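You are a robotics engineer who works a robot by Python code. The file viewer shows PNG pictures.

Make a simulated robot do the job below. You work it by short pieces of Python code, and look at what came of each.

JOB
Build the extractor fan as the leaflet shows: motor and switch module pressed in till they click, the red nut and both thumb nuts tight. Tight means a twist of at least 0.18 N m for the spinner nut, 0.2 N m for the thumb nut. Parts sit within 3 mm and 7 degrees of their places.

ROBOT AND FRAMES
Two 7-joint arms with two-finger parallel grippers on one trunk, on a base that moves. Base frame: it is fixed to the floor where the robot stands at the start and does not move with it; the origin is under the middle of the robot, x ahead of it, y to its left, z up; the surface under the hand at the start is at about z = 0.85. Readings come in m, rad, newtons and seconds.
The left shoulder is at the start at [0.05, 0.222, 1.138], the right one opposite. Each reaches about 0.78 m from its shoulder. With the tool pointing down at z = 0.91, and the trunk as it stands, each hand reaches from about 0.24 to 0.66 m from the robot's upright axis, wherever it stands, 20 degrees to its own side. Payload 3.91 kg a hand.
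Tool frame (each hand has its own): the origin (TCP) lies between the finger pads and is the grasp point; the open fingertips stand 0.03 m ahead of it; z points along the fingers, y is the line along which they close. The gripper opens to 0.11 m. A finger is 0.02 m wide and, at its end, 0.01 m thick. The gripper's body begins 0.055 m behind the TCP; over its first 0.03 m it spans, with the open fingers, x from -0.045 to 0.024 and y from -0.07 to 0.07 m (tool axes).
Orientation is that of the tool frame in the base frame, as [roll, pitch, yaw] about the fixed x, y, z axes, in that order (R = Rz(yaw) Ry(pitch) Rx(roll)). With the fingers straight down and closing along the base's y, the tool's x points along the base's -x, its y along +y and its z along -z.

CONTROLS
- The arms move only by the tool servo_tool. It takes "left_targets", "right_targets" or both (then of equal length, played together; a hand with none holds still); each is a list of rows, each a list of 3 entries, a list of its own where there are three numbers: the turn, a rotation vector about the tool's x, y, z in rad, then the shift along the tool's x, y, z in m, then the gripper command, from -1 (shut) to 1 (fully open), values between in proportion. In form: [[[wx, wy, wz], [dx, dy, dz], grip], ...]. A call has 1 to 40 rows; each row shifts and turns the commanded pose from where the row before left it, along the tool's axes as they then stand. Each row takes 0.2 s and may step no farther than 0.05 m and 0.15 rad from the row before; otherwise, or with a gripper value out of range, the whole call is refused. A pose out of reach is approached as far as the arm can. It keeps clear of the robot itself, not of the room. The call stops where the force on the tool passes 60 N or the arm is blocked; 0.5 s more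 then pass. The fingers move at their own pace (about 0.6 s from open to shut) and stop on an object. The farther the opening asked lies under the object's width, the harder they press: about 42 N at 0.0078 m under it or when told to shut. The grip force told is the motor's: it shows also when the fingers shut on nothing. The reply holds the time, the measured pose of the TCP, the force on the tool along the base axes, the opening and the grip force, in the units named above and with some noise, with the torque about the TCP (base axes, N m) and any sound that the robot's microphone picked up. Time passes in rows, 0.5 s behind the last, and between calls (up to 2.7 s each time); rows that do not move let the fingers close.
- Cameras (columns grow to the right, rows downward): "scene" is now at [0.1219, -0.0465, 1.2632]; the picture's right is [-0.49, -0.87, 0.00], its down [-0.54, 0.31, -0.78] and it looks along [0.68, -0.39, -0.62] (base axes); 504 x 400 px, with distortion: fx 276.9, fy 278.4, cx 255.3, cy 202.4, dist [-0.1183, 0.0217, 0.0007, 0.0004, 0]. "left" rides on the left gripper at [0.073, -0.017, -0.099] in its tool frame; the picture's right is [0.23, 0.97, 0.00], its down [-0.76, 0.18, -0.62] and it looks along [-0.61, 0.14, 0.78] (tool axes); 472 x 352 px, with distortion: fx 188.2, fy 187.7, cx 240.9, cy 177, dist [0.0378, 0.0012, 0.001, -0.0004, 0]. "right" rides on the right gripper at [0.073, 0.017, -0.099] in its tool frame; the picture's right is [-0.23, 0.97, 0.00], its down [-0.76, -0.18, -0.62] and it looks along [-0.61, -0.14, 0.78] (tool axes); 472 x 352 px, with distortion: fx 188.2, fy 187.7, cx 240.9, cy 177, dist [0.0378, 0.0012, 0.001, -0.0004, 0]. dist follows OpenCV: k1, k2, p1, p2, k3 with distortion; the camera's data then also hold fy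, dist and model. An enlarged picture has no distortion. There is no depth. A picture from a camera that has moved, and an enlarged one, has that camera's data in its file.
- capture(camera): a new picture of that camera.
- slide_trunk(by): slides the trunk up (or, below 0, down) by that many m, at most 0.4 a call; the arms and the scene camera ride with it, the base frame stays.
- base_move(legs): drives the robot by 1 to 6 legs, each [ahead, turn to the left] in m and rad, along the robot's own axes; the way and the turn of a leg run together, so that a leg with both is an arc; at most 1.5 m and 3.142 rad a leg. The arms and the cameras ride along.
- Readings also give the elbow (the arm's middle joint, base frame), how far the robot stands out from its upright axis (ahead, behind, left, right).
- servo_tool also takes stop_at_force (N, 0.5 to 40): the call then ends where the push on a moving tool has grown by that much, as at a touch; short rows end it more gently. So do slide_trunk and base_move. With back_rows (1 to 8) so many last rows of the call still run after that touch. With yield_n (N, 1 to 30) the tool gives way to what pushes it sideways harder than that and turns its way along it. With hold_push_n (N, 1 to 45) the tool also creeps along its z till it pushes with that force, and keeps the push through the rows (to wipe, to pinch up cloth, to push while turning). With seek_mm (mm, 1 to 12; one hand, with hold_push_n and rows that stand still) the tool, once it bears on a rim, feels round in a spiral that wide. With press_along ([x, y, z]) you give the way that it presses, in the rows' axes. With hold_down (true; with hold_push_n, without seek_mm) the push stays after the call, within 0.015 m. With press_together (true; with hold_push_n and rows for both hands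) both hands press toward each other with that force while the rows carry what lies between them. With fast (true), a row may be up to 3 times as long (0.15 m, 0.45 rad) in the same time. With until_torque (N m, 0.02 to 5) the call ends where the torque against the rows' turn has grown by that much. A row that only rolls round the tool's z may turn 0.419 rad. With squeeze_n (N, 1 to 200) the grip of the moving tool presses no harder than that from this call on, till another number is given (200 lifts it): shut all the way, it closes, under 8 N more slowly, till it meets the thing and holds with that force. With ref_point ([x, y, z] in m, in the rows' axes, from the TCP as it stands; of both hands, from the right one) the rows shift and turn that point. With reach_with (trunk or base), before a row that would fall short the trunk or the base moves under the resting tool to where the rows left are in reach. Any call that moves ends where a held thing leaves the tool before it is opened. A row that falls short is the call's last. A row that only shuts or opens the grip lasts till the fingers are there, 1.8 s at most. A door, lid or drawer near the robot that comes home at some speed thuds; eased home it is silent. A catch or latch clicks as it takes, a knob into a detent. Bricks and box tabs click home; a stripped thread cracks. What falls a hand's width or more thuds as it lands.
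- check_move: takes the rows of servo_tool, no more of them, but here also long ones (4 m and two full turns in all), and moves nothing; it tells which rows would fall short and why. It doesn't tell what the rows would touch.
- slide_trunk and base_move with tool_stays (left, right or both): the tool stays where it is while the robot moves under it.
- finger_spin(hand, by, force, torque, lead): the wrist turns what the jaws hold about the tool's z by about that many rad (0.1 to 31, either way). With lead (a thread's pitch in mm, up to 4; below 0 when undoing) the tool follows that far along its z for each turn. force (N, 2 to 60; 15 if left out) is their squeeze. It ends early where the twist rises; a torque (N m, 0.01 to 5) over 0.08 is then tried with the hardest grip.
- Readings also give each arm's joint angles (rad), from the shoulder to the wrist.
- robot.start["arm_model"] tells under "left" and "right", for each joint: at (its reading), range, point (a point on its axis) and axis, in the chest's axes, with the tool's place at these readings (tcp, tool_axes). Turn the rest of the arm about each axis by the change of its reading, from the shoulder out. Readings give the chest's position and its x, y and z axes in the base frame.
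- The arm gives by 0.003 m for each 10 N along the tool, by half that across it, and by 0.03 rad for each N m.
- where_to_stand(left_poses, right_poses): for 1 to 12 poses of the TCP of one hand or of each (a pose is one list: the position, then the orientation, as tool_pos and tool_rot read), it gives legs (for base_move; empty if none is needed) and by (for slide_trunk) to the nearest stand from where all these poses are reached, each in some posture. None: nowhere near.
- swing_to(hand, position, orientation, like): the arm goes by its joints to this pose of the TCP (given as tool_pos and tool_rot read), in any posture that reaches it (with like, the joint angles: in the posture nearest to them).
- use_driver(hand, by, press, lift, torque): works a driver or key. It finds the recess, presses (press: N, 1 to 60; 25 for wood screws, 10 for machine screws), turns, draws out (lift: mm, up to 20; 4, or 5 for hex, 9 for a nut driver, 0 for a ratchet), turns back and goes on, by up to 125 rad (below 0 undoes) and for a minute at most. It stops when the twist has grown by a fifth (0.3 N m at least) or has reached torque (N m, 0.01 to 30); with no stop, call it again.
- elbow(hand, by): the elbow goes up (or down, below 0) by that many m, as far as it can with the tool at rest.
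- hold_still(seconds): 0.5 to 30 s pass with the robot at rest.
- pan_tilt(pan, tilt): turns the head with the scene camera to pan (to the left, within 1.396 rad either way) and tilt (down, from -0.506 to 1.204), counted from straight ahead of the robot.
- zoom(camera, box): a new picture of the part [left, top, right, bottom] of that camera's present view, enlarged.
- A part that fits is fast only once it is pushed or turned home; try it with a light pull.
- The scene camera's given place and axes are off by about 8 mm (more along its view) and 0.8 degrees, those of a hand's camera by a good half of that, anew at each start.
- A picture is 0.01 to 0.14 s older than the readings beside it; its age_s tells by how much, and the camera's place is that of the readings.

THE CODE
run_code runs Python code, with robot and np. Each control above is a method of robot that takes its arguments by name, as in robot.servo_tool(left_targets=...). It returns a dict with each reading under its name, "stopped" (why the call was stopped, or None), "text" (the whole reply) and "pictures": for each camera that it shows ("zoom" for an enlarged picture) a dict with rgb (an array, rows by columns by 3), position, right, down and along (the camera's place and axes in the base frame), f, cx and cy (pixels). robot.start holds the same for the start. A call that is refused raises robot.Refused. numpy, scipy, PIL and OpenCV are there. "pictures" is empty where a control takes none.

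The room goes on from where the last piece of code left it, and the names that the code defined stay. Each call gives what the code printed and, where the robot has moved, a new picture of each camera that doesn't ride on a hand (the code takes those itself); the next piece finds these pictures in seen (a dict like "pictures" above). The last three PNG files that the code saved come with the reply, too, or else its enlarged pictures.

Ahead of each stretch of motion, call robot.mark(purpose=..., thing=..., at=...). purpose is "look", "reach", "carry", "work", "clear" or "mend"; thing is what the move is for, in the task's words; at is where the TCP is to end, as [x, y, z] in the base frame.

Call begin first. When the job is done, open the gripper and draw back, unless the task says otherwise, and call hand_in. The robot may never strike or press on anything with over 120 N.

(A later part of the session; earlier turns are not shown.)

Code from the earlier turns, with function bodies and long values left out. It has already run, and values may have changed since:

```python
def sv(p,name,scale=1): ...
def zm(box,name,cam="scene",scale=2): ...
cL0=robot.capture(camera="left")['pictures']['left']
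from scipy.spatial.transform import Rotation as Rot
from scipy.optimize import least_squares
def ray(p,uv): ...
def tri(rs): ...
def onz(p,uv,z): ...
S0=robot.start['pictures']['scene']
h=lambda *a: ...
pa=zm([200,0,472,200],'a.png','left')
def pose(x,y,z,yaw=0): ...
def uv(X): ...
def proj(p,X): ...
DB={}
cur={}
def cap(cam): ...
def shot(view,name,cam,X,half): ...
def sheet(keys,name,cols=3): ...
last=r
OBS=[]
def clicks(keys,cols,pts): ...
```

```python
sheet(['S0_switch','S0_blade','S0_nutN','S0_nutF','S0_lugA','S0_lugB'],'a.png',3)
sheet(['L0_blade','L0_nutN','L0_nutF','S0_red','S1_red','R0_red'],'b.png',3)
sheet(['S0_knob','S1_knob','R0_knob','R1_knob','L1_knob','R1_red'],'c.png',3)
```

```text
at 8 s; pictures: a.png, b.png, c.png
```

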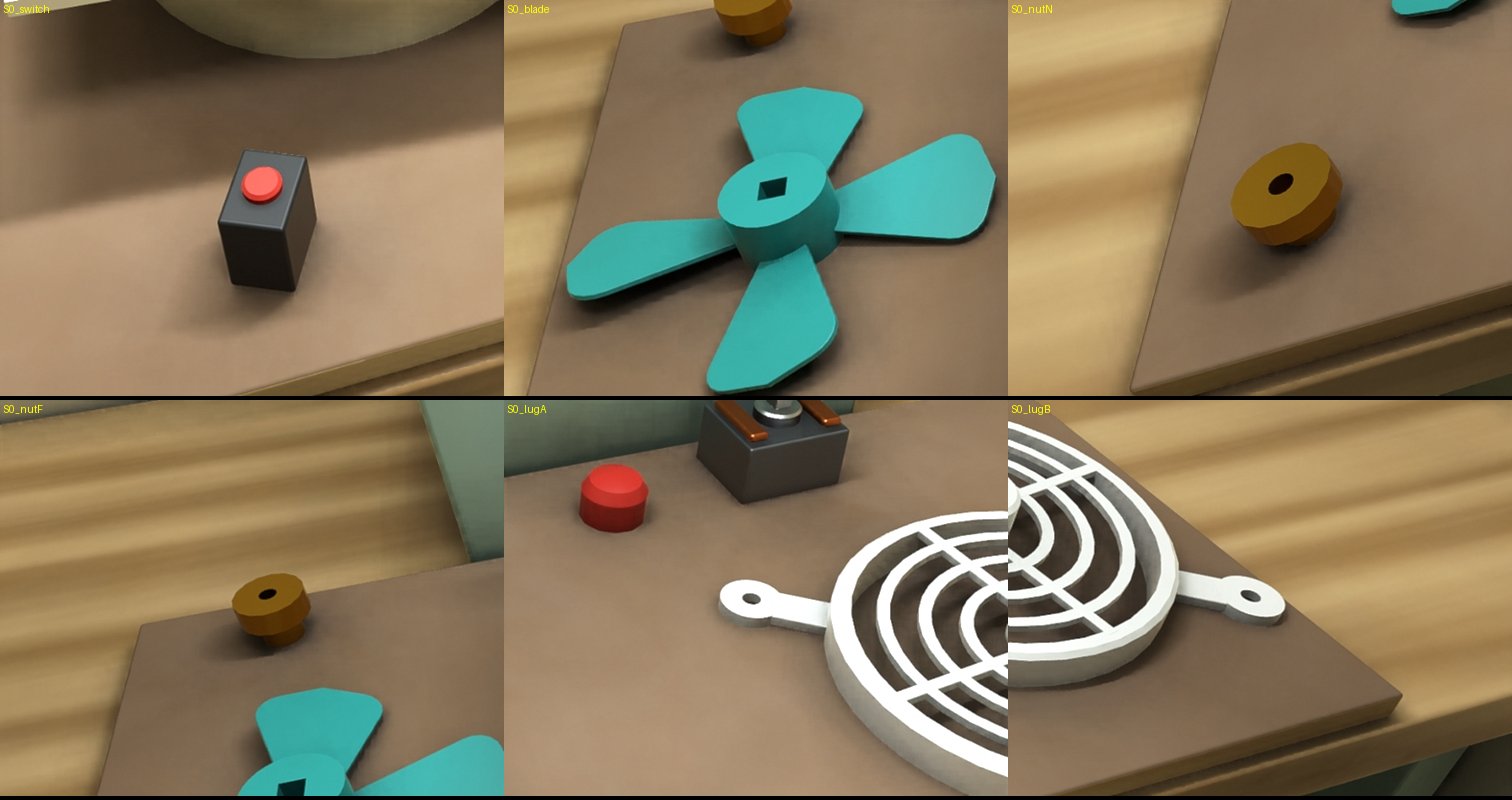

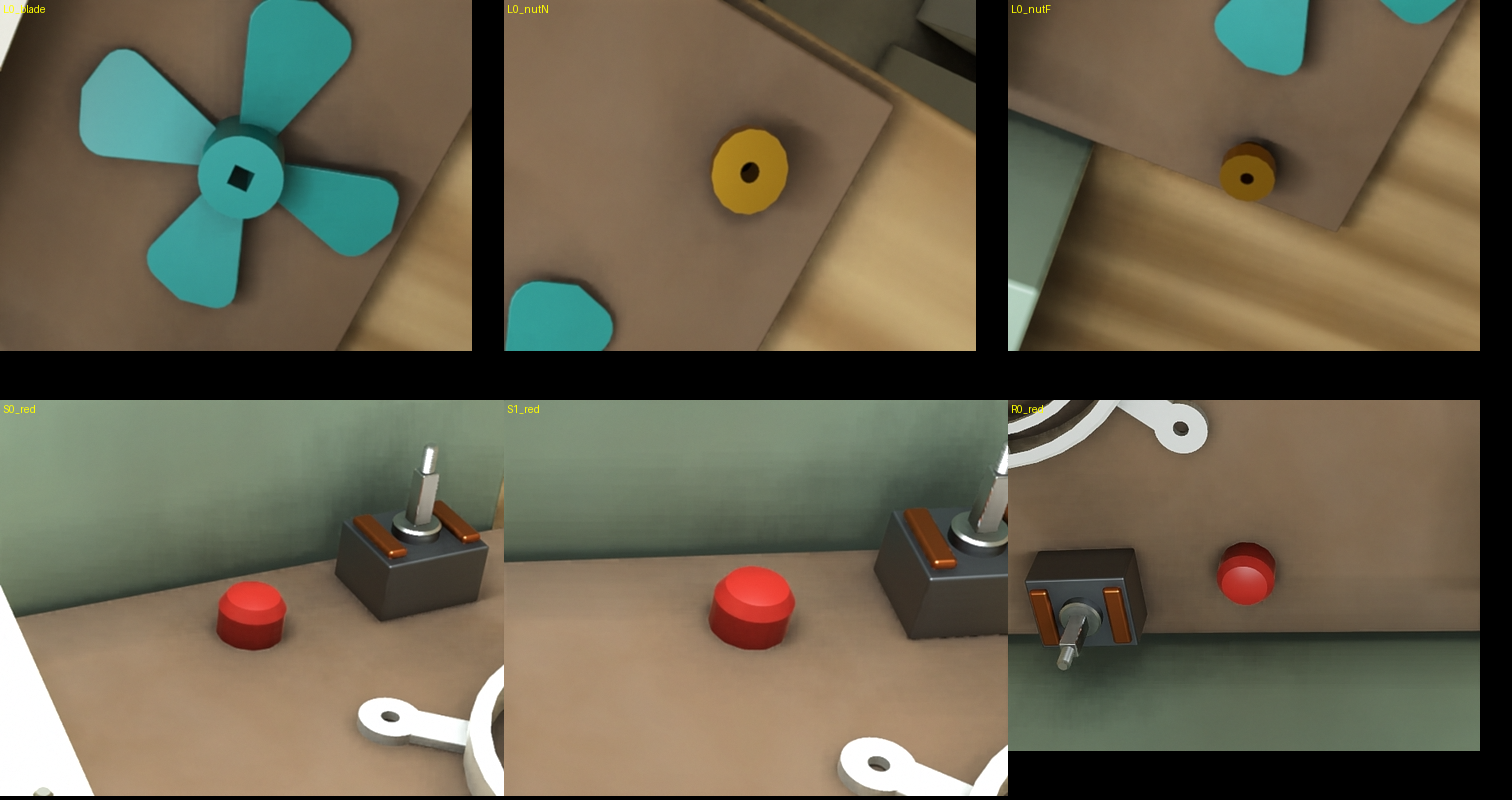

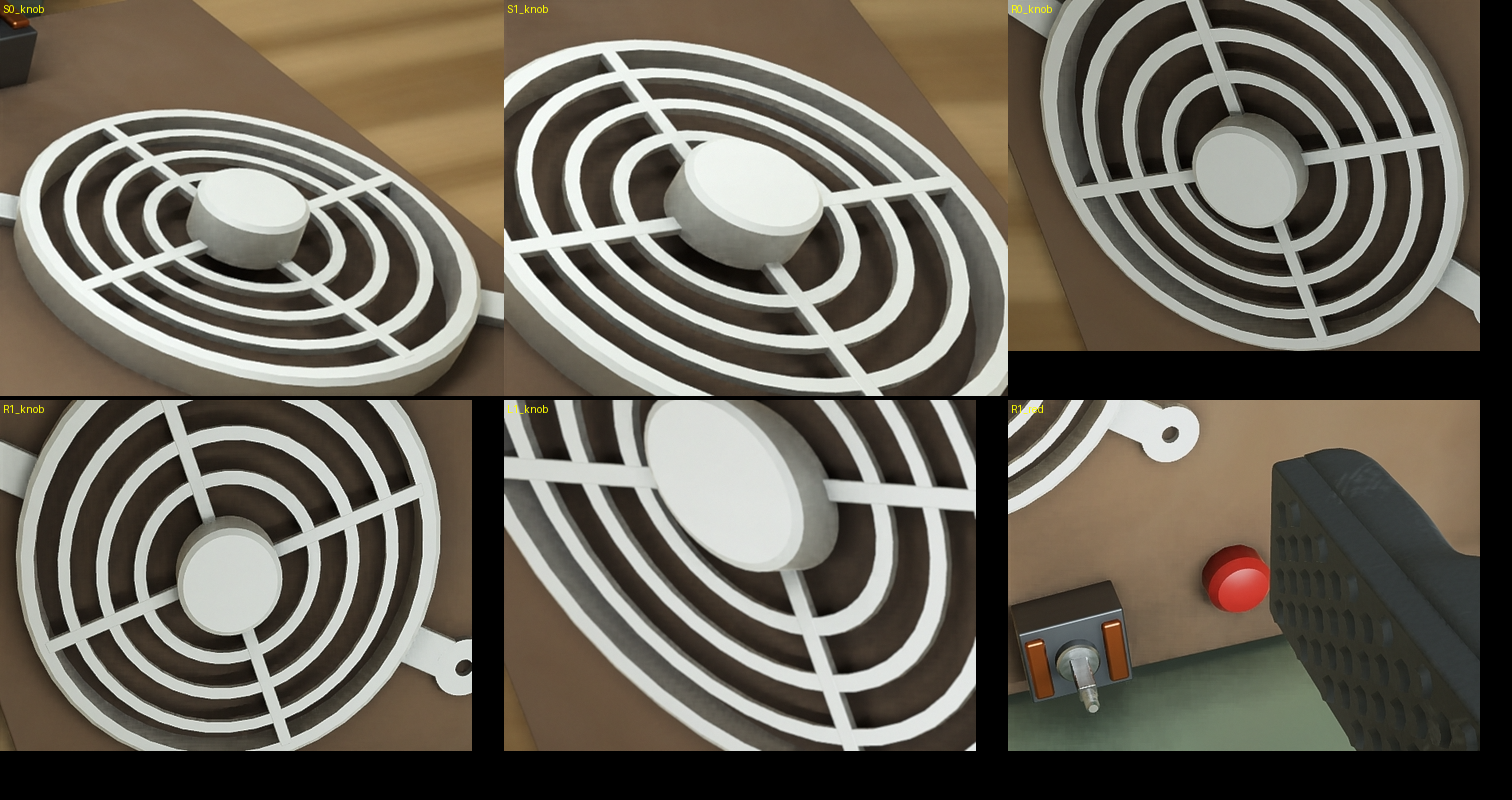

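```python
clicks(['S0_motor','S0_seat','S0_sock','S0_studN','S0_studF','S0_cNL'],3,[('mNL',224,248),('mNR',321.5,224),('mFL',179,203),('mbNL',218,301),('mbNR',311,280),('mbFL',171,255),('mtip',265.5,129),
 ('seFL',691.5,168.5),('seFR',823,149.5),('soFL',1215.5,183),('soFR',1283.5,175.5),('soNL',1230,224),('soNR',1302.5,216),('cFR',1296,193),('cNR',344.5,645),('studN',256,556.5),('studF',758.5,578),('cFL',711,600.5),('cNL',1276.5,593)])
clicks(['L0_switch','L0_seat','L0_sock','L0_studN','L0_studF','L0_cNL'],3,[('btn',234,134.5),('wC',239,68),('wD',289,132),('wA',234,198),('wB',185,137),('seNR',689,52.5),('seNL',826,127),('seFL',787,261),('seFR',659,196.5),
 ('soNR',1192.5,116),('soNL',1281,157.5),('soFL',1276.5,236.5),('soFR',1189.5,199.5),('studN',189,514.5),('studF',729,587.5),('cFL',783.5,625),('cNL',1246,572)])
clicks(['R0_motor','R0_seat','R0_sock','R0_studN','R0_cNL','R0_switch'],3,[('mNR',179,142),('mNL',280,139),('mFL',291,206),('mFR',196,208),('mbNL',288,110),('mbNR',191,112),('mtip',217.5,226),('seNR',714,103),('seNL',822,110.5),('seFL',785,227.5),('seFR',683,222.5),
 ('soNR',1231.5,146),('soNL',1295,149),('soFL',1283,207.5),('soFR',1224.5,205.5),('cFR',1210,197),('cNR',187.5,513),('studN',247,599.5),('cNL',747,584.5),('btn',1256,586),('wC',1259,534),('wD',1299,559),('wA',1247,633),('wB',1208,608),('wbC',1224,523),('wbB',1177,595)])
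clicks(['S1_switch','S1_blade','S1_nutN','S1_nutF','S1_lugA','S1_lugB'],3,[('btn',268.5,171.5),('wA',268,126),('wB',328,150),('wC',274,227),('wD',213,204),('wbC',296,285),('wbB',346,207),('wbD',240,262),
 ('hub',775.5,186.5),('hFL',767,177.5),('hFR',793,176.5),('hNR',784,195.5),('hNL',757.5,196.5),('nutN',1290,178),('matNL',1131,340),('nutF',265,596.5),('matFL',160,603),('lugA',748.5,586.5),('lugB',1350.5,583)])
clicks(['L1_switch','L1_blade','L1_nutN','L1_nutF','L1_lugA','L1_red'],3,[('btn',250,49.5),('hub',763,175),('hNR',757.5,161),('hNL',779.5,166.5),('hFL',768,189.5),('hFR',746,184),('nutN',1273,167.5),('matNL',1424,44),('nutF',261.5,575),('matFL',329,616),('lugA',739,580),('red',1236,584)])
clicks(['R1_lugA','R1_lugB','R0_lugA','R0_lugB','R0_blade','R0_nutN'],3,[('lugA',243.5,182.5),('lugB',755.5,172.5),('matNR',654,13),('lugA',1253,180.5),('lugB',254.5,574),('hub',755.5,585),('hNR',751,575),('hNL',770.5,575),('hFL',760,594.5),('hFR',740.5,595),('nutN',1272,588),('matNL',1406,450)])
clicks(['S0_switch','S0_blade','S0_nutN','S0_nutF','S0_lugA','S0_lugB'],3,[('btn',262,183),('wA',244,150),('wB',306,156),('wC',287,228),('wD',218,222),('wbC',294,292),('wbB',317,220),('wbD',232,284),
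 ('hub',772.5,188.5),('hFL',760,181.5),('hFR',787.5,176.5),('hNR',785,195),('hNL',757.5,200.5),('nutN',1281,184),('matNL',1130,388),('nutF',267.5,594),('matFL',141,625),('lugA',751.5,599),('lugB',1250.5,596),('matNR',1403,695)])
clicks(['L0_blade','L0_nutN','L0_nutF','S0_red','S1_red','R0_red'],3,[('hub',241,178.5),('hNR',235.5,164.5),('hNL',255,173.5),('hFL',246.5,192),('hFR',227,183.5),('nutN',750,172.5),('matNL',892.5,105),('nutF',1247,178.5),('matFL',1337,231),('red',252,596.5),('red',753.5,586.5),('red',1244,585)])
clicks(['S0_knob','S1_knob','R0_knob','R1_knob','L1_knob','R1_red'],3,[('knob',253,196.5),('knob',753,182),('knob',1243.5,177),('knob',230,585),('red',1242,590)])
CAMS=['scene','left','right']
CAL={c:np.zeros(7) for c in CAMS}; VP={}
def fix(p,cal=None,vp=None):
    cam=p['cam']; c=(cal or CAL)[cam].copy()
    e=(VP if vp is None else vp).get(p.get('view'))
    if e is not None: c[:6]+=e
    R=np.array([p['right'],p['down'],p['along']]).T
    q=dict(p); q['position']=np.array(p['position'])+R@c[:3]
    R2=R@Rot.from_rotvec(c[3:6]).as_matrix()
    q['right'],q['down'],q['along']=R2.T
    q['f']=p['f']*(1+c[6])
    if 'fy' in p: q['fy']=p['fy']*(1+c[6])
    return q
LEVEL=[['cNL','cNR','cFL','cFR'],['studN','studF'],['nutN','nutF'],['lugA','lugB'],['matNL','matNR','matFL'],['seNL','seNR','seFL','seFR'],['soNL','soNR','soFL','soFR'],['mNL','mNR','mFL','mFR'],['wA','wB','wC','wD'],['hub','hNL','hNR','hFL','hFR']]
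KNOWN={}
def BA(sv_p=0.0003,sv_r=0.0005,sf=0.004,verbose=True):
    global PT,CAL,VP
    names=sorted({o[1] for o in OBS}); names=[n for n in names if sum(o[1]==n for o in OBS)>=2 or n in KNOWN]
    obs=[o for o in OBS if o[1] in names]
    views=sorted({DB[o[0]]['view'] for o in obs})
    X0=np.array([KNOWN[n][0] if n in KNOWN else tri([ray(fix(DB[k]),(x,y)) for k,m,x,y in obs if m==n])[0] for n in names])
    ix={n:i for i,n in enumerate(names)}
    by={}
    for k,m,x,y in obs: by.setdefault(k,[]).append((ix[m],x,y))
    by={k:np.array(v) for k,v in by.items()}
    def un(x):
        return {c:x[7*i:7*i+7] for i,c in enumerate(CAMS)},{v:x[21+6*i:27+6*i] for i,v in enumerate(views)},x[21+6*len(views):].reshape(-1,3)
    def f(x):
        cal,vp,X=un(x);res=[]
        for k,a in by.items(): res.append(((proj(fix(DB[k],cal,vp),X[a[:,0].astype(int)])-a[:,1:])/0.7).ravel())
        for c in CAMS:
            s=1 if c=='scene' else .55
            res.append(cal[c]/np.array([.005*s,.005*s,.008*s,.009*s,.009*s,.009*s,sf]))
        for v in views: res.append(vp[v]/np.array([sv_p]*3+[sv_r]*3))
        for g in LEVEL:
            z=np.array([X[ix[n],2] for n in g if n in ix]); res.append((z-z.mean())/0.0002)
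        for n,(Y,s) in KNOWN.items():
            if n in ix: res.append((X[ix[n]]-Y)/s)
        return np.concatenate(res)
    x0=np.r_[np.concatenate([CAL[c] for c in CAMS]),np.zeros(6*len(views)),X0.ravel()]
    s=least_squares(f,x0,loss='soft_l1',f_scale=2,x_scale=0.001)
    CAL,VP,X=un(s.x);PT={n:X[i] for n,i in ix.items()}
    sd=np.sqrt(np.diag(np.linalg.inv(s.jac.T@s.jac))); cs,vs,Xs=un(sd)
    n=2*len(obs);print('rms px',0.7*np.sqrt(np.mean(s.fun[:n]**2)),'cost',s.cost)
    for c in CAMS: print(c,CAL[c]*1000,cs[c]*1000)
    if verbose:
        for v in views: print(v,VP[v]*1000)
        for n in names: print(n,PT[n],Xs[ix[n]]*1000)
BA()
```

```text
rms px 0.7182758475259207 cost 170.57380957852428
scene [-1.8837  5.4747  0.0311  7.5805 -8.7589  6.6212 -0.8777] [1.0978 1.7686 2.0623 1.0809 1.4905 1.3486 1.5691]
left [ 0.3641  1.663  12.359   1.7978  0.4933  1.3306 -2.1354] [1.2772 1.8378 2.1968 1.7946 1.3607 1.5256 1.976 ]
right [ 0.0743  1.6936  2.0931  1.0281  0.604  -4.5097  0.8296] [1.2261 1.7722 2.2129 1.6506 1.3904 1.5635 1.9748]
L0 [ 0.0718  0.0986  0.0784 -0.2646 -0.043   0.2177]
L1 [-0.0674 -0.0791 -0.0446  0.2848  0.048  -0.2033]
R0 [ 0.     -0.1167  0.1776 -0.0653  0.2333 -0.1634]
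R1 [ 0.0009  0.1373 -0.1669  0.0758 -0.2267  0.1203]
S0 [ 0.0531 -0.0825  0.1598  0.0488 -0.4041 -0.0291]
S1 [-0.0598  0.1004 -0.1597 -0.0271  0.3741  0.0483]
btn [ 0.3885 -0.1038  0.897 ] [1.3532 1.2597 2.3937]
cFL [ 0.6421 -0.1153  0.9368] [1.7921 1.5558 2.3894]
cFR [ 0.5842 -0.3074  0.9368] [1.6647 1.5205 2.3902]
cNL [ 0.45   -0.0573  0.9367] [1.4335 1.3319 2.382 ]
cNR [ 0.392  -0.2495  0.9367] [1.3282 1.2695 2.3787]
hFL [0.5505 0.0162 0.8887] [1.6879 1.4824 2.4147]
hFR [0.5485 0.0079 0.8887] [1.6788 1.4757 2.414 ]
hNL [0.5421 0.0182 0.8887] [1.6714 1.4733 2.414 ]
hNR [0.5401 0.0098 0.8887] [1.6628 1.4667 2.4141]
hub [0.5453 0.013  0.8887] [1.6744 1.4742 2.4139]
knob [ 0.3887 -0.5034  0.8965] [1.4629 1.4764 2.4319]
lugA [ 0.4742 -0.4311  0.8699] [1.5517 1.4895 2.4336]
lugB [ 0.3027 -0.5762  0.8698] [1.4172 1.5002 2.4355]
mFL [ 0.5692 -0.4833  0.8927] [1.735  1.6514 2.4351]
mFR [ 0.5598 -0.5292  0.893 ] [1.771  1.7182 2.4403]
mNL [ 0.5307 -0.4754  0.8929] [1.6582 1.5962 2.4319]
mNR [ 0.522  -0.5223  0.8929] [1.6703 1.6456 2.4348]
matFL [0.6998 0.0568 0.864 ] [2.1064 1.7049 2.4275]
matNL [0.3975 0.1224 0.8642] [1.506  1.4112 2.4197]
matNR [ 0.2435 -0.5815  0.864 ] [1.3796 1.4846 2.4239]
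mbFL [ 0.5706 -0.4846  0.8643] [3.0687 2.7732 3.4132]
mbNL [ 0.5306 -0.4758  0.866 ] [1.6959 1.6169 2.4728]
mbNR [ 0.5218 -0.5226  0.8658] [1.6919 1.6545 2.4623]
mtip [ 0.5454 -0.5027  0.9346] [1.6829 1.6351 2.4242]
nutF [0.6637 0.0069 0.8855] [1.9527 1.6211 2.4184]
nutN [0.4256 0.0766 0.8855] [1.4988 1.3842 2.4087]
red [ 0.5537 -0.424   0.8821] [1.7109 1.5864 2.4649]
seFL [ 0.55   -0.1677  0.8784] [1.636  1.4433 2.42  ]
seFR [ 0.5364 -0.2127  0.8784] [1.6051 1.4322 2.4191]
seNL [ 0.4979 -0.1519  0.8782] [1.539  1.3827 2.4224]
seNR [ 0.4843 -0.197   0.8783] [1.515  1.3768 2.4242]
soFL [ 0.5889 -0.2765  0.9478] [1.6524 1.5087 2.3935]
soFR [ 0.5814 -0.3011  0.9478] [1.6424 1.5099 2.3936]
soNL [ 0.559  -0.2675  0.9478] [1.5961 1.467  2.3926]
soNR [ 0.5517 -0.2924  0.9476] [1.5857 1.4684 2.3927]
studF [ 0.6155 -0.1293  0.9568] [1.7163 1.5178 2.3842]
studN [ 0.418  -0.2354  0.9568] [1.3538 1.2905 2.372 ]
wA [ 0.4036 -0.1041  0.8941] [1.3782 1.2766 2.3954]
wB [ 0.3924 -0.1184  0.8944] [1.3579 1.2639 2.392 ]
wC [ 0.3735 -0.1037  0.8948] [1.3371 1.2463 2.3917]
wD [ 0.3844 -0.0892  0.8944] [1.3534 1.2597 2.3915]
wbB [ 0.3929 -0.1183  0.8639] [1.3983 1.2701 2.4494]
wbC [ 0.3735 -0.1034  0.8648] [1.3577 1.2521 2.4257]
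wbD [ 0.385  -0.0894  0.8633] [1.5446 1.2745 2.668 ]
at 8 s; pictures: none, as the robot has not moved
```

```python
def R_(k,x,y): return ray(fix(DB[k]),(x%504,y%400))
def Z_(k,x,y,z): return onz(fix(DB[k]),(x%504,y%400),z)
d=PT['matNL']-PT['matNR']; th=np.arctan2(d[1],d[0])-np.pi/2; print(np.degrees(th))
X,e=tri([R_('S1_studF',549,457),R_('S0_studF',534,507),R_('L0_nutF',1037,289)]);print('riser corner',uv(X),e)
zr=X[2]
for a in [('S1_sock',1010,29),('S1_sock',1510,17),('R0_motor',100,348),('R0_motor',470,345),('R0_sock',1010,324),('R1_motor',470,314),('L1_sock',1010,324)]: print(a,uv(Z_(*a,zr)))
print('leaflet BL',uv(tri([R_('S1_studF',677,427),R_('S0_studF',653,464)])[0]))
print('leaflet foot',uv(Z_('S1_studF',682,436,zr)))
S0f=fix(dict(S0,cam='scene',view='S0'))
for n in ('mtip','red','matFL','studF','soFL','soFR','cFL','nutF'): print(n,uv(PT[n]))
o,dd=ray(S0f,(133,11)); vL=uv(tri([R_('S1_studF',677,427),R_('S0_studF',653,464)])[0])[1]
t=(vL-uv(o)[1])/uv(dd)[1]; print('leaflet top',uv(o+t*dd))
def pose_of(r,hand):
    return np.array(r[hand+'_tool_pos']),Rot.from_euler('xyz',r[hand+'_tool_rot']).as_matrix()
for hand,v in (('left','L1'),('right','R1')):
    p,R=pose_of(last,hand)
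    for s,n in ((1,'fp'),(-1,'fm')): shot(v,n,hand,p+R@np.array([0,s*.055,.025]),0.02)
    print(hand,R.T@(cur[hand]['position']-p),[R.T@cur[hand][k] for k in ('right','down','along')])
sheet(['L1_fm','L1_fp','R1_fm','R1_fp'],'a.png',2)
sv(cur['left'],'b.png',2);sv(cur['right'],'c.png',2)
```

```text
-12.335321641218965
riser corner [0.6767 0.0772 0.9722] [np.float64(0.3), np.float64(0.5), np.float64(0.2)]
('S1_sock', 1010, 29) [ 0.6789 -0.0798  0.9722]
('S1_sock', 1510, 17) [ 0.6771 -0.2441  0.9722]
('R0_motor', 100, 348) [ 0.6805 -0.4267  0.9722]
('R0_motor', 470, 345) [ 0.6799 -0.2592  0.9722]
('R0_sock', 1010, 324) [ 0.6805 -0.2655  0.9722]
('R1_motor', 470, 314) [ 0.6802 -0.2917  0.9722]
('L1_sock', 1010, 324) [ 0.6801 -0.2361  0.9722]
leaflet BL [0.6847 0.035  0.9777]
leaflet foot [0.6881 0.0352 0.9722]
mtip [ 0.6402 -0.3745  0.9346]
red [ 0.6315 -0.2959  0.8821]
matFL [0.6715 0.205  0.864 ]
studF [0.6289 0.0052 0.9568]
soFL [ 0.6343 -0.1443  0.9478]
soFR [ 0.6323 -0.17    0.9478]
cFL [0.6519 0.0245 0.9368]
nutF [0.6469 0.1485 0.8855]
leaflet top [0.8648 0.035  1.2466]
left [ 0.0743 -0.0157 -0.0991] [array([0.2253, 0.9743, 0.0008]), array([-0.7614,  0.1766, -0.6237]), array([-0.6078,  0.1399,  0.7816])]
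right [ 0.0721  0.0178 -0.0982] [array([-0.2259,  0.9741,  0.0006]), array([-0.7611, -0.1761, -0.6244]), array([-0.6081, -0.1414,  0.7812])]
at 8 s; pictures: a.png, b.png, c.png
```

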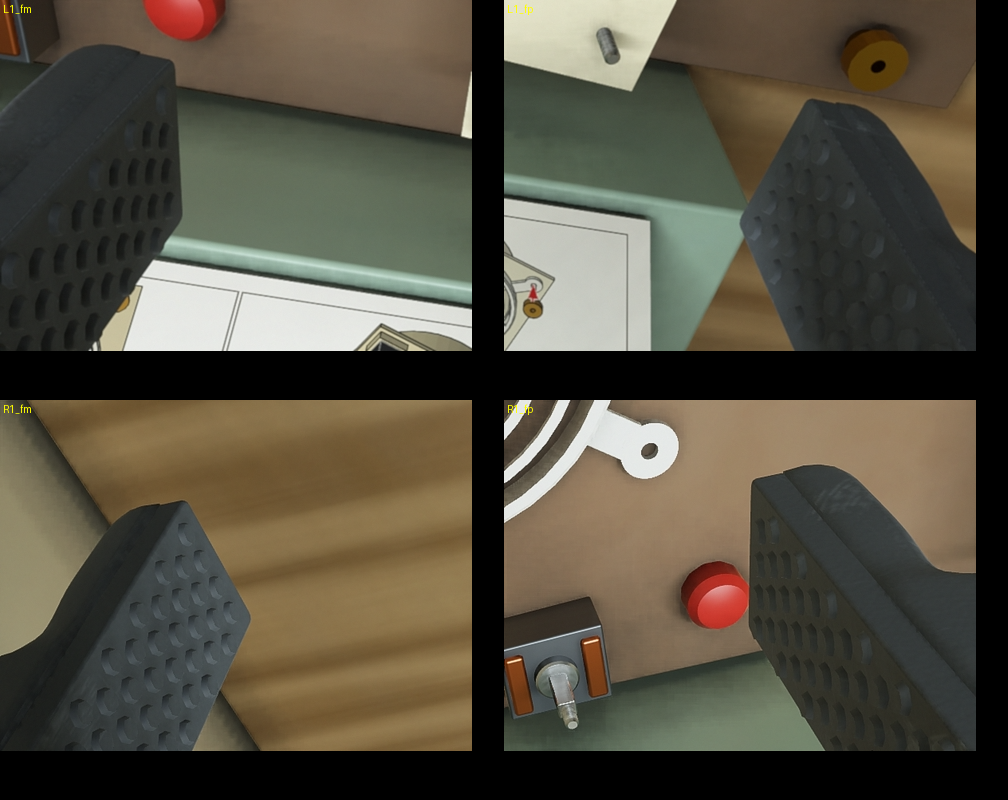

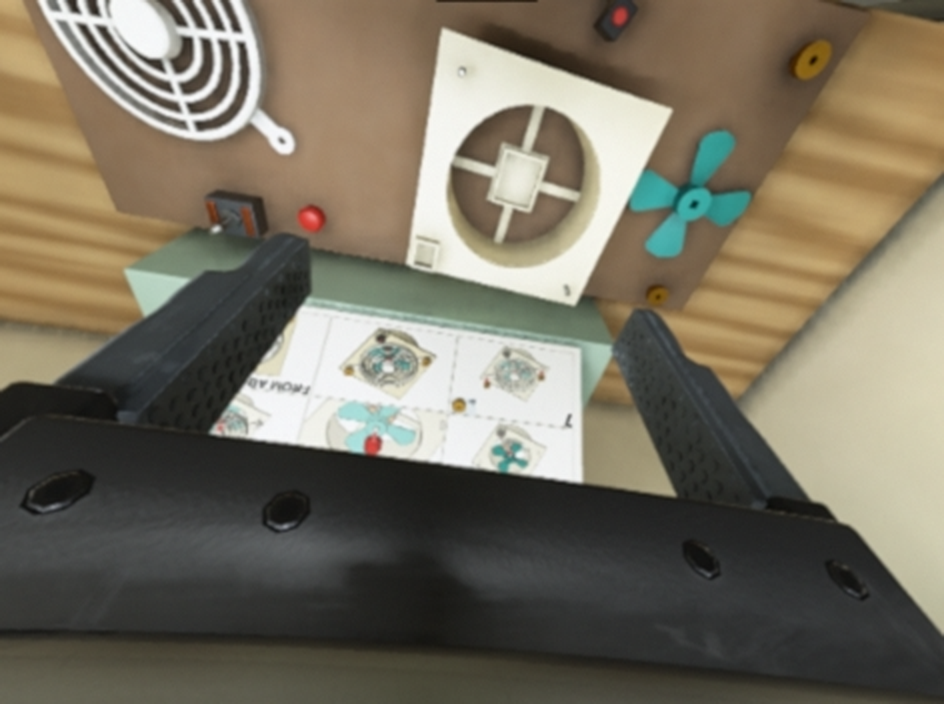

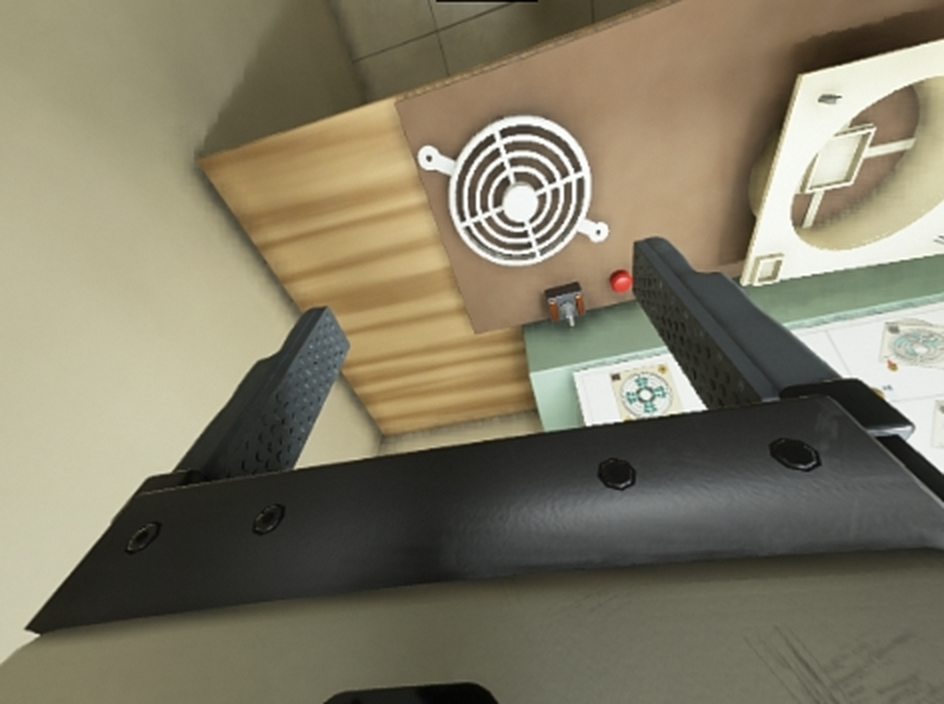

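```python
def nominal(hand):
    s=-1 if hand=='left' else 1
    az=np.arctan2(0.017,0.073); sp=0.624; cp=np.sqrt(1-sp*sp)
    rad=np.array([np.cos(az),s*np.sin(az),0]); right=np.array([-s*np.sin(az),np.cos(az),0])
    along=-sp*rad+np.array([0,0,cp]); down=np.cross(along,right)
    return np.array([0.073,s*0.017,-0.099]),np.array([right,down,along]).T
def tool_from(p,hand):
    t,Rn=nominal(hand); Rc=np.array([p['right'],p['down'],p['along']]).T
    U,_,Vt=np.linalg.svd(Rc@Rn.T);R=U@Vt
    return np.array(p['position'])-R@t,R
FOBS=[('L1_fm',1,-1,175,60),('L1_fm',-1,-1,182,219),('L1_fp',1,1,808-504,98),('L1_fp',-1,1,739-504,222),('R1_fm',1,-1,186,99),('R1_fm',-1,-1,251,218),('R1_fp',1,1,751-504,79),('R1_fp',-1,1,749-504,225)]
FG=np.array([0.01,0.055,0.03])
def BA(sv_p=0.0003,sv_r=0.0005,sf=0.002,verbose=True,show=None):
    global PT,CAL,VP,FG
    names=sorted({o[1] for o in OBS}); names=[n for n in names if sum(o[1]==n for o in OBS)>=2 or n in KNOWN]
    obs=[o for o in OBS if o[1] in names]
    views=sorted({DB[o[0]]['view'] for o in obs})
    X0=np.array([KNOWN[n][0] if n in KNOWN else tri([ray(fix(DB[k]),(x,y)) for k,m,x,y in obs if m==n])[0] for n in names])
    ix={n:i for i,n in enumerate(names)}
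    by={}
    for k,m,x,y in obs: by.setdefault(k,[]).append((ix[m],x,y))
    by={k:np.array(v) for k,v in by.items()}
    TF={k:tool_from(DB[k],DB[k]['cam']) for k,*_ in FOBS}
    def un(x):
        return {c:x[7*i:7*i+7] for i,c in enumerate(CAMS)},{v:x[21+6*i:27+6*i] for i,v in enumerate(views)},x[21+6*len(views):-3].reshape(-1,3),x[-3:]
    def f(x):
        cal,vp,X,fg=un(x);res=[]
        for k,a in by.items(): res.append(((proj(fix(DB[k],cal,vp),X[a[:,0].astype(int)])-a[:,1:])/DB[k].get('sig',0.7)).ravel())
        for k,sx,sy,u,v in FOBS:
            p,R=TF[k]; res.append((proj(fix(DB[k],cal,{}),p+R@(fg*[sx,sy,1]))[0]-[u,v])/2.0)
        res.append((fg-[.01,.0549,.03])/[.001,.0003,.0005])
        for c in CAMS:
            s=1 if c=='scene' else .7
            res.append(cal[c]/np.array([.005*s,.005*s,.010*s,.009*s,.009*s,.009*s,sf]))
        for v in views: res.append(vp[v]/np.array([sv_p]*3+[sv_r]*3))
        for g in LEVEL:
            z=np.array([X[ix[n],2] for n in g if n in ix]); res.append((z-z.mean())/0.0002)
        for n,(Y,s) in KNOWN.items():
            if n in ix: res.append((X[ix[n]]-Y)/s)
        return np.concatenate(res)
    x0=np.r_[np.concatenate([CAL[c] for c in CAMS]),np.zeros(6*len(views)),X0.ravel(),FG]
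    s=least_squares(f,x0,loss='soft_l1',f_scale=2,x_scale=0.001,max_nfev=40)
    CAL,VP,X,FG=un(s.x);PT={n:X[i] for n,i in ix.items()}
    sd=np.sqrt(np.diag(np.linalg.inv(s.jac.T@s.jac))); cs,vs,Xs,_=un(sd)
    n=2*len(obs);print('rms',np.sqrt(np.mean(s.fun[:n]**2)),'cost',s.cost,'FG',FG,s.fun[n:n+2*len(FOBS)]*2)
    for c in CAMS: print(c,CAL[c]*1000,cs[c]*1000)
    if verbose:
        for v in views: print(v,VP[v]*1000)
        for n in (show or names): print(n,PT[n],Xs[ix[n]]*1000)
    print('flange',np.linalg.norm(PT['cNL']-PT['cFR'])/2**.5,np.linalg.norm(PT['cNR']-PT['cFL'])/2**.5)
BA(show=['mtip','red','hub','btn','studN','studF','cNL','cFR','matNL','nutN','nutF','knob'])
for hand,v in (('left','L1'),('right','R1')):
    p,R=tool_from(DB[v],hand);print(p,Rot.from_matrix(R).as_euler('xyz'),last[hand+'_tool_pos'],last[hand+'_tool_rot'])
```

```text
rms 1.0310000118308331 cost 182.18045148350677 FG [0.0096 0.0552 0.0298] [-0.423  -0.9492  0.3795 -2.1002  1.5079  0.5556  0.2564  0.6403  0.4931 -1.4127  0.7514 -2.125   0.008   2.1212 -1.3299  3.6981]
scene [ -2.0809   9.4894   3.3222   6.7492 -10.9057   4.7421  -0.7943] [0.4995 0.7108 1.088  1.0401 1.0664 0.8436 1.3101]
left [ 1.6705 -2.5585 16.1977  2.0253  2.4304 -0.7056 -1.9354] [0.191  0.4031 0.9172 1.6357 1.043  0.9106 1.4428]
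right [ 1.215  -0.705   7.8674  3.4554  2.5969 -6.8845 -1.3555] [0.2041 0.4155 0.9535 1.4407 1.0378 0.8894 1.4177]
L0 [-0.1573  0.1882  0.1202 -0.2732 -0.2082  0.0717]
L1 [-0.134   0.1558  0.1461  0.1489  0.1091 -0.2069]
R0 [-0.0684 -0.3821 -0.0288  0.0127  0.1093 -0.2041]
R1 [ 0.0963 -0.0104 -0.3218  0.1304 -0.0546 -0.0411]
S0 [ 0.2103  0.0923 -0.1358 -0.0796 -0.3242 -0.0224]
S1 [-0.2191 -0.0669  0.139   0.0993  0.2913  0.0366]
mtip [ 0.5454 -0.5004  0.9295] [0.9304 0.5817 1.196 ]
red [ 0.5534 -0.4217  0.8772] [1.0166 0.5376 1.2871]
hub [0.5438 0.0144 0.8839] [0.9456 0.4958 1.2076]
btn [ 0.3876 -0.1027  0.8922] [0.701  0.3348 1.1754]
studN [ 0.4175 -0.2341  0.9518] [0.647  0.2757 1.0915]
studF [ 0.6143 -0.1275  0.9518] [0.9549 0.3864 1.1115]
cNL [ 0.449  -0.0561  0.9317] [0.7146 0.3639 1.1203]
cFR [ 0.5836 -0.3054  0.9318] [0.9258 0.3909 1.1313]
matNL [0.396  0.1232 0.8595] [0.8236 0.6339 1.2504]
nutN [0.4242 0.0775 0.8807] [0.8032 0.5407 1.2124]
nutF [0.6619 0.0086 0.8807] [1.2167 0.5639 1.2261]
knob [ 0.389  -0.5017  0.8915] [0.785  0.5522 1.239 ]
flange 0.200307581990702 0.20025159757734623
[ 0.4713 -0.2218  1.2345] [-3.1413 -0.0002  2.8865] [0.4723, -0.2232, 1.2344] [3.141, 0.0, 2.888]
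[ 0.3117 -0.5123  1.2452] [-3.1416 -0.0007  2.885 ] [0.3106, -0.5128, 1.246] [3.141, -0.001, 2.884]
at 8 s; pictures: none, as the robot has not moved
```

```python
AM=robot.start['arm_model']
def fk(hand,q,r=None):
    r=r or last; m=AM[hand]; R=np.eye(3);t=np.zeros(3);pts=[]
    for i in range(7):
        a=np.array(m['axis'][i]);p=np.array(m['point'][i]);pts.append(R@p+t)
        Ri=Rot.from_rotvec(a*(q[i]-m['at'][i])).as_matrix()
        t=t+R@(p-Ri@p);R=R@Ri
    C=np.array(r['chest axes']).T;c=np.array(r['chest position'])
    return C@(R@np.array(m['tcp'])+t)+c,C@R@np.array(m['tool_axes']).T,np.array(pts)@C.T+c
def Rdown(yaw_deg,tilt_deg=0):
    # tilt>0 leans the wrist toward the camera side (+x of the tool)
    return Rot.from_euler('z',yaw_deg,degrees=True).as_matrix()@np.diag([-1.,1,-1])@Rot.from_euler('y',-tilt_deg,degrees=True).as_matrix()
def ikstep(hand,q,p,R,n=30):
    q=np.array(q,float);rg=np.array(AM[hand]['range'])
    for it in range(n):
        p0,R0,_=fk(hand,q);e=np.r_[p-p0,0.3*Rot.from_matrix(R@R0.T).as_rotvec()]
        if np.linalg.norm(e)<1e-4:break
        J=np.zeros((6,7))
        for i in range(7):
            d=q.copy();d[i]+=1e-4;p1,R1,_=fk(hand,d);J[:,i]=np.r_[p1-p0,0.3*Rot.from_matrix(R1@R0.T).as_rotvec()]/1e-4
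        q=np.clip(q+J.T@np.linalg.solve(J@J.T+1e-5*np.eye(6),e),rg[:,0]+.03,rg[:,1]-.03)
    return q,np.linalg.norm(e)
from scipy.spatial.transform import Slerp
from scipy.interpolate import PchipInterpolator
def path(p0,R0,wps,step=0.035,rstep=0.13,n=None,ease=True):
    """smooth poses through waypoints [(p,R)], eased at both ends"""
    P=np.array([p0]+[w[0] for w in wps],float);Rs=Rot.from_matrix([R0]+[w[1] for w in wps])
    L=np.maximum(np.maximum(np.linalg.norm(np.diff(P,axis=0),axis=1)/step,(Rs[:-1].inv()*Rs[1:]).magnitude()/rstep),1e-3)
    s=np.r_[0,np.cumsum(L)];f=PchipInterpolator(s,P);sl=Slerp(s,Rs)
    N=n or max(1,int(np.ceil(s[-1]*(1.15 if ease else 1))))
    while True:
        w=np.ones(N)
        if ease and N>=4: w[0]=w[-1]=.45;w[1]=w[-2]=.85
        t=np.clip(np.r_[0,np.cumsum(w)]/w.sum()*s[-1],0,s[-1]);Q=f(t);RR=sl(t)
        if np.linalg.norm(np.diff(Q,axis=0),axis=1).max()<0.0495 and (RR[:-1].inv()*RR[1:]).magnitude().max()<0.148: break
        N+=1
    return list(zip(Q,RR.as_matrix()))
def rows(poses,g0,g1=None,frac=0.7):
    g1=g0 if g1 is None else g1;out=[];N=len(poses)-1
    for i,((p,R),(p2,R2)) in enumerate(zip(poses[:-1],poses[1:])):
        g=g0+(g1-g0)*min(1,(i+1)/max(1,N*frac))
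        out.append([Rot.from_matrix(R.T@R2).as_rotvec().tolist(),(R.T@(p2-p)).tolist(),float(g)])
    return out
G=lambda w:float(np.clip(2*w/0.11-1,-1,1))
def W(u,v,z): return np.array([np.cos(th)*u-np.sin(th)*v,np.sin(th)*u+np.cos(th)*v,z])
def tool(hand): return tool_from(cap(hand),hand)
def simarm(hand,poses,q=None,every=3):
    q=np.array(last[hand+'_joint angles']) if q is None else q
    for i,(p,R) in enumerate(poses):
        q,e=ikstep(hand,q,p,R)
        if i%every==0 or i==len(poses)-1: print(i,q.round(2),'elbow uv',uv(fk(hand,q)[2][3]).round(3),round(e,4))
    return q
m=np.mean([PT[k] for k in ('mNL','mNR','mFL','mFR')],axis=0);print(m,PT['mtip'])
for a,b in (('mNL','mNR'),('mFL','mFR'),('mbNL','mbNR'),('mFL','mNL'),('mFR','mNR')):
    d=PT[a]-PT[b];print(a,b,np.degrees(np.arctan2(d[1],d[0])),np.linalg.norm(d))
Rm=Rdown(-11,12);print(Rm)
tipm=np.array([m[0],m[1],0.8735]); gm=tipm-Rm[:,2]*0.03
pR,RR=tool('right');pL,RL=tool('left')
ps=path(pR,RR,[(gm-Rm[:,2]*0.075,Rm)])
q=simarm('right',ps+[(gm,Rm)])
Hc=np.mean([PT[k] for k in ('cNL','cNR','cFL','cFR')],axis=0)
Ri=Rdown(-106.8,12)
q=simarm('right',path(gm,Rm,[(gm+[-.02,0,.13],Rm),(Hc+[0,0,.1],Ri),(Hc+[0,0,-.02],Ri)]),q)
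for yaw in (0,35):
    print('left',yaw);simarm('left',path(pL,RL,[(W(.5,.17,1.1),Rdown(yaw))]))
```

```text
[ 0.5454 -0.5002  0.8879] [ 0.5454 -0.5004  0.9295]
mNL mNR 79.6931412962192 0.04762084458649674
mFL mFR 78.55987927534625 0.04678107551646904
mbNL mbNR 79.64680186613933 0.04757502054277929
mFL mNL -11.427929280771748 0.03921880792551909
mFR mNR -10.183727584558488 0.038285514475299015
[[-0.9602  0.1908  0.2041]
 [ 0.1866  0.9816 -0.0397]
 [-0.2079  0.     -0.9781]]
0 [-0.2   2.32  0.71  1.63 -0.78  1.85 -2.62] elbow uv [ 0.166 -0.548  1.342] 0.0
3 [-0.34  2.33  0.69  1.69 -0.86  1.63 -2.6 ] elbow uv [ 0.194 -0.547  1.334] 0.0
6 [-0.55  2.39  0.68  1.7  -0.96  1.36 -2.59] elbow uv [ 0.24  -0.536  1.322] 0.0
9 [-0.79  2.49  0.68  1.6  -1.04  1.12 -2.58] elbow uv [ 0.295 -0.513  1.299] 0.0
12 [-1.04  2.54  0.8   1.46 -1.18  1.04 -2.56] elbow uv [ 0.336 -0.503  1.253] 0.0013
13 [-1.12  2.54  0.73  1.37 -1.19  0.88 -2.57] elbow uv [ 0.344 -0.504  1.234] 0.0554
0 [-1.12  2.54  0.73  1.37 -1.19  0.88 -2.57] elbow uv [ 0.344 -0.504  1.234] 0.0554
3 [-1.04  2.52  0.86  1.44 -1.2   1.1  -2.57] elbow uv [ 0.333 -0.506  1.253] 0.0
6 [-0.95  2.53  0.86  1.45 -1.16  1.18 -2.44] elbow uv [ 0.324 -0.503  1.273] 0.0
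9 [-1.12  2.54  1.18  1.5  -1.39  1.4  -1.87] elbow uv [ 0.344 -0.5    1.241] 0.0157
12 [-1.12  2.54  1.28  1.53 -1.4   1.51 -1.3 ] elbow uv [ 0.343 -0.499  1.243] 0.1183
15 [-1.12  2.54  1.34  1.51 -1.34  1.57 -0.76] elbow uv [ 0.343 -0.499  1.244] 0.2244
18 [-1.12  2.54  1.37  1.48 -1.25  1.6  -0.31] elbow uv [ 0.343 -0.499  1.245] 0.2944
21 [-1.12  2.54  1.32  1.48 -1.24  1.54 -0.14] elbow uv [ 0.343 -0.499  1.244] 0.3082
24 [-1.12  2.54  1.17  1.55 -1.31  1.33 -0.09] elbow uv [ 0.344 -0.5    1.241] 0.333
left 0
0 [ 2.17  0.12 -1.48  1.1  -1.09  1.96 -2.04] elbow uv [0.381 0.115 1.306] 0.0
3 [ 2.12  0.38 -1.5   1.39 -1.1   1.91 -1.97] elbow uv [0.38  0.19  1.287] 0.0
6 [ 2.07  0.68 -1.54  1.63 -1.15  1.88 -1.97] elbow uv [0.356 0.271 1.255] 0.0
9 [ 2.02  0.96 -1.58  1.76 -1.24  1.86 -2.07] elbow uv [0.314 0.332 1.219] 0.0
11 [ 1.99  1.06 -1.6   1.78 -1.29  1.86 -2.13] elbow uv [0.293 0.352 1.204] 0.0
left 35
0 [ 2.17  0.12 -1.48  1.1  -1.09  1.96 -2.04] elbow uv [0.381 0.115 1.306] 0.0
3 [ 2.13  0.38 -1.52  1.39 -1.08  1.9  -1.83] elbow uv [0.378 0.19  1.29 ] 0.0
6 [ 2.1   0.68 -1.59  1.63 -1.13  1.85 -1.65] elbow uv [0.352 0.271 1.261] 0.0
9 [ 2.08  0.95 -1.66  1.76 -1.22  1.83 -1.55] elbow uv [0.31  0.332 1.228] 0.0
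11 [ 2.06  1.06 -1.69  1.78 -1.27  1.82 -1.53] elbow uv [0.29  0.352 1.212] 0.0
at 8 s; pictures: none, as the robot has not moved
```

```python
def longrows(p0,R0,wps,g): return rows([(p0,R0)]+wps,g)
wp=[(gm-Rm[:,2]*0.075,Rm),(gm,Rm),(gm+[-.02,0,.13],Rm),(Hc+[0,0,.1],Ri),(Hc+[0,0,-.02],Ri)]
print(robot.check_move(right_targets=longrows(pR,RR,wp,0.3),left_targets=longrows(pL,RL,[(W(.56,.17,1.1),Rdown(0))]*5,0))['text'])
print(robot.check_move(right_targets=rows(ps,0.3))['text'])
for q0 in ([2.2,.5,-1.7,1.2,-.8,1.2,-2.6],[1.9,.6,-1.6,1.2,-1,1.2,-2.6],[1.6,.7,-1.6,1.2,-1.4,1.4,-2.6]):
    q,e=ikstep('right',q0,*wp[0],n=100);print(q,e,uv(fk('right',q)[2][3]))
q,e=ikstep('right',[1.9,.6,-1.6,1.2,-1,1.2,-2.6],*wp[0],n=100)
qa=np.array(last['right_joint angles'])
for t in np.linspace(0,1,11):
    p,R,pts=fk('right',qa+(q-qa)*t);print(uv(p),R[:,2],uv(pts[3]))
q2=simarm('right',path(*wp[0],wp[1:]),q)
L0f=fix(dict(cL0,cam='left',view='L0'))
print(uv(onz(fix(dict(pa,cam='left',view='L0')),h(578,343),.85)),uv(onz(fix(dict(pa,cam='left',view='L0')),h(345,176),0)),uv(onz(fix(DB['R1']),h(201,161),.85)),uv(onz(fix(DB['R1']),h(352,60),0)))
```

```text
right hand would fall short: row 2, 4, 5 (row 2: joint 1, 2 at its end (1 is at the shoulder); short by 0.025 m and 0.0 rad; another posture of the arm reaches the last pose; with reach_with the robot looks for a place from which the rows are in reach)
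every row is in reach
[ 2.      0.6678 -2.1649  1.4591 -1.317   1.1374 -2.5219] 3.24510506536782e-07 [ 0.3366 -0.5165  1.2289]
[ 1.8759  0.719  -1.9608  1.4592 -1.4471  1.2471 -2.4993] 1.2486888028640074e-05 [ 0.3371 -0.5274  1.2013]
[ 1.6963  0.7532 -1.6817  1.4592 -1.6032  1.3886 -2.4926] 6.112620563411417e-08 [ 0.3385 -0.5344  1.1643]
[ 0.4126 -0.4345  1.2457] [ 0.0009 -0.0013 -1.    ] [ 0.1648 -0.5489  1.3412]
[ 0.4052 -0.5106  1.2303] [ 0.1213  0.0776 -0.9896] [ 0.1237 -0.5805  1.3086]
[ 0.3994 -0.5683  1.1924] [ 0.2212  0.1636 -0.9614] [ 0.0984 -0.6056  1.2643]
[ 0.405  -0.5993  1.1384] [ 0.2906  0.2541 -0.9225] [ 0.0924 -0.6232  1.2149]
[ 0.426  -0.6004  1.08  ] [ 0.3228  0.3416 -0.8826] [ 0.1061 -0.6327  1.168 ]
[ 0.4596 -0.574   1.0284] [ 0.3161  0.4127 -0.8543] [ 0.1368 -0.6337  1.1309]
[ 0.4984 -0.5276  0.9906] [ 0.2772  0.449  -0.8494] [ 0.1797 -0.6264  1.1091]
[ 0.535  -0.4725  0.9681] [ 0.2233  0.4316 -0.874 ] [ 0.2281 -0.6113  1.106 ]
[ 0.5658 -0.4214  0.9587] [ 0.1789  0.3452 -0.9213] [ 0.2747 -0.589   1.122 ]
[ 0.592  -0.3856  0.9606] [ 0.1682  0.1849 -0.9683] [ 0.3128 -0.5607  1.1552]
[ 0.6178 -0.3727  0.9762] [ 0.2041 -0.0397 -0.9781] [ 0.3371 -0.5274  1.2013]
0 [ 1.88  0.72 -1.96  1.46 -1.45  1.25 -2.5 ] elbow uv [ 0.337 -0.527  1.201] 0.0
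3 [ 1.73  0.66 -2.    1.36 -1.5   1.11 -2.51] elbow uv [ 0.355 -0.514  1.168] 0.0
6 [ 1.92  0.72 -1.94  1.44 -1.41  1.31 -2.52] elbow uv [ 0.334 -0.527  1.212] 0.0
9 [ 1.99  0.69 -1.95  1.47 -1.4   1.37 -2.27] elbow uv [ 0.334 -0.52   1.229] 0.0
12 [ 2.02  0.52 -1.96  1.51 -1.39  1.41 -1.73] elbow uv [ 0.356 -0.478  1.246] 0.0
15 [ 2.02  0.25 -1.94  1.43 -1.3   1.47 -1.21] elbow uv [ 0.382 -0.403  1.257] 0.0
18 [ 2.   -0.03 -1.93  1.22 -1.19  1.55 -0.81] elbow uv [ 0.391 -0.32   1.255] 0.0
21 [ 1.98 -0.2  -1.93  1.   -1.09  1.62 -0.49] elbow uv [ 0.387 -0.269  1.245] 0.0
24 [ 1.87 -0.21 -2.01  1.03 -1.14  1.51 -0.4 ] elbow uv [ 0.397 -0.266  1.213] 0.0
26 [ 1.77 -0.23 -2.07  1.02 -1.18  1.43 -0.39] elbow uv [ 0.402 -0.262  1.185] 0.0
[0.3556 0.3965 0.85  ] [0.3263 0.4209 0.    ] [ 0.3599 -0.7539  0.85  ] [ 0.2734 -0.7679  0.    ]
at 8 s; pictures: scene
```

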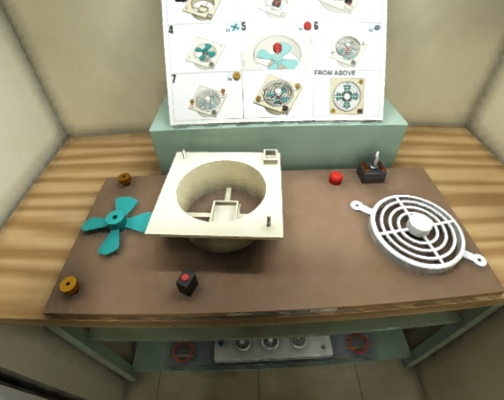

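```python
GB=np.array([[x,y,z] for x in (-.045,.024) for y in (-.07,.07) for z in (-.055,-.085)]+[[0,.07,.03],[0,-.07,.03],[.095,.04,-.1],[.095,-.01,-.1]])
def swingcheck(hand,qa,qb):
    A=[];E=[];Wr=[];T=[]
    for t in np.linspace(0,1,31):
        p,R,pts=fk(hand,qa+(qb-qa)*t);A+= [uv(x) for x in p+GB@R.T];E.append(uv(pts[3]));Wr.append(uv(pts[5]));T.append(p)
    A,E,Wr,T=map(np.array,(A,E,Wr,T));d=T[-1]-T[0];d/=np.linalg.norm(d)
    return 'grip v %.3f z %.3f u %.3f elbow v %.3f wrist v %.3f dev %.3f'%(A[:,1].min(),A[:,2].min(),A[:,0].max(),E[:,1].min(),Wr[:,1].min(),np.linalg.norm(np.cross(T-T[0],d),axis=1).max())
for back in (0.11,0.16,0.22):
  for q0 in ([2.4,.5,-2.3,1.2,-.8,1.2,-2.6],[1.9,.6,-1.6,1.2,-1,1.2,-2.6],[1.5,.7,-1.3,1.2,-1.6,1.6,-2.6],[1.1,.7,-.8,1.2,-1.8,1.8,-2.6]):
    q,e=ikstep('right',q0,gm-Rm[:,2]*back,Rm,n=100);print(back,q.round(2),swingcheck('right',qa,q))
```

```text
0.11 [ 2.25  0.55 -2.49  1.48 -1.02  1.01 -2.62] grip v -0.692 z 0.914 u 0.645 elbow v -0.634 wrist v -0.675 dev 0.180
0.11 [ 1.94  0.74 -1.94  1.48 -1.41  1.32 -2.5 ] grip v -0.709 z 0.931 u 0.645 elbow v -0.634 wrist v -0.674 dev 0.205
0.11 [ 1.55  0.76 -1.35  1.48 -1.73  1.61 -2.5 ] grip v -0.718 z 0.940 u 0.645 elbow v -0.634 wrist v -0.669 dev 0.223
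0.11 [ 1.28  0.66 -0.9   1.48 -2.    1.84 -2.57] grip v -0.724 z 0.939 u 0.645 elbow v -0.634 wrist v -0.667 dev 0.235
0.16 [ 2.35  0.57 -2.46  1.49 -0.98  1.12 -2.64] grip v -0.690 z 0.952 u 0.634 elbow v -0.634 wrist v -0.675 dev 0.179
0.16 [ 2.03  0.75 -1.91  1.49 -1.36  1.42 -2.51] grip v -0.706 z 0.965 u 0.634 elbow v -0.634 wrist v -0.673 dev 0.201
0.16 [ 1.64  0.76 -1.32  1.49 -1.68  1.71 -2.49] grip v -0.714 z 0.974 u 0.634 elbow v -0.634 wrist v -0.668 dev 0.217
0.16 [ 1.37  0.65 -0.88  1.49 -1.95  1.94 -2.55] grip v -0.720 z 0.973 u 0.634 elbow v -0.634 wrist v -0.666 dev 0.231
0.22 [ 2.45  0.57 -2.42  1.46 -0.93  1.26 -2.66] grip v -0.689 z 0.989 u 0.622 elbow v -0.634 wrist v -0.677 dev 0.179
0.22 [ 2.13  0.74 -1.87  1.46 -1.3   1.54 -2.53] grip v -0.704 z 1.001 u 0.622 elbow v -0.634 wrist v -0.676 dev 0.198
0.22 [ 1.75  0.74 -1.28  1.46 -1.62  1.83 -2.49] grip v -0.713 z 1.008 u 0.622 elbow v -0.634 wrist v -0.671 dev 0.212
0.22 [ 1.57  0.68 -1.    1.46 -1.79  1.98 -2.51] grip v -0.717 z 1.009 u 0.622 elbow v -0.634 wrist v -0.670 dev 0.220
at 8 s; pictures: none, as the robot has not moved
```

```python
def eul(R): return Rot.from_matrix(R).as_euler('xyz').tolist()
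def L(x): return [float(a) for a in x]
def rep(r,hands=('left','right')):
    global last; last=r
    std=('time','left_','right_','trunk','robot x','stands','chest','head')
    print('t',r['time'],'stopped',r['stopped'],[l for l in r['text'].split('\n') if not l.startswith(std)],'chest z',r['chest position'][2])
    for hd in hands:
        p,R=tool(hd)
        print(' ',hd,'tcp',p,'read',r[hd+'_tool_pos'],'z',R[:,2],'yaw %.2f'%np.degrees(np.arctan2(-R[0,1],R[1,1])),'\n    F',r[hd+'_wrist_force'],'M',r[hd+'_moment'],'open',r[hd+'_opening'],r[hd+'_gripper_force'],'q',r[hd+'_joint angles'],'elb',uv(r[hd+'_elbow']).round(3))
        for k in r:
            if k.startswith(hd) and k not in robot.start: print('    ',k,r[k])
tgt=gm-Rm[:,2]*0.15
q,e=ikstep('right',[2.25,.6,-2.3,1.49,-1.05,1.2,-2.6],tgt,Rm,n=100);print(q)
robot.mark(purpose="reach",thing="motor",at=L(gm))
r=robot.swing_to(hand="right",position=L(tgt),orientation=eul(Rm),like=L(q));rep(r);print(tgt)
```

```text
[ 2.2645  0.6244 -2.3309  1.4896 -1.0997  1.1731 -2.5867]
t 13.5 stopped None [] chest z 1.1377
  left tcp [ 0.4712 -0.222   1.2345] read [0.4723, -0.2233, 1.2345] z [ 0.     -0.0001 -1.    ] yaw -14.63 
    F [0.1, -0.1, 0.2] M [0.05, -0.02, 0.0] open 0.1099 0.1 q [2.168, 0.117, -1.487, 1.089, -1.086, 1.958, -2.049] elb [0.38  0.112 1.311]
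  right tcp [ 0.5091 -0.4935  1.05  ] read [0.5094, -0.4937, 1.0483] z [ 0.2044 -0.0345 -0.9783] yaw -10.83 
    F [-0.5, 0.6, 0.8] M [0.03, -0.02, 0.02] open 0.1097 0.1 q [2.229, 0.654, -2.267, 1.492, -1.147, 1.206, -2.573] elb [ 0.315 -0.512  1.278]
[ 0.5086 -0.4931  1.0496]
at 13 s; pictures: scene
```

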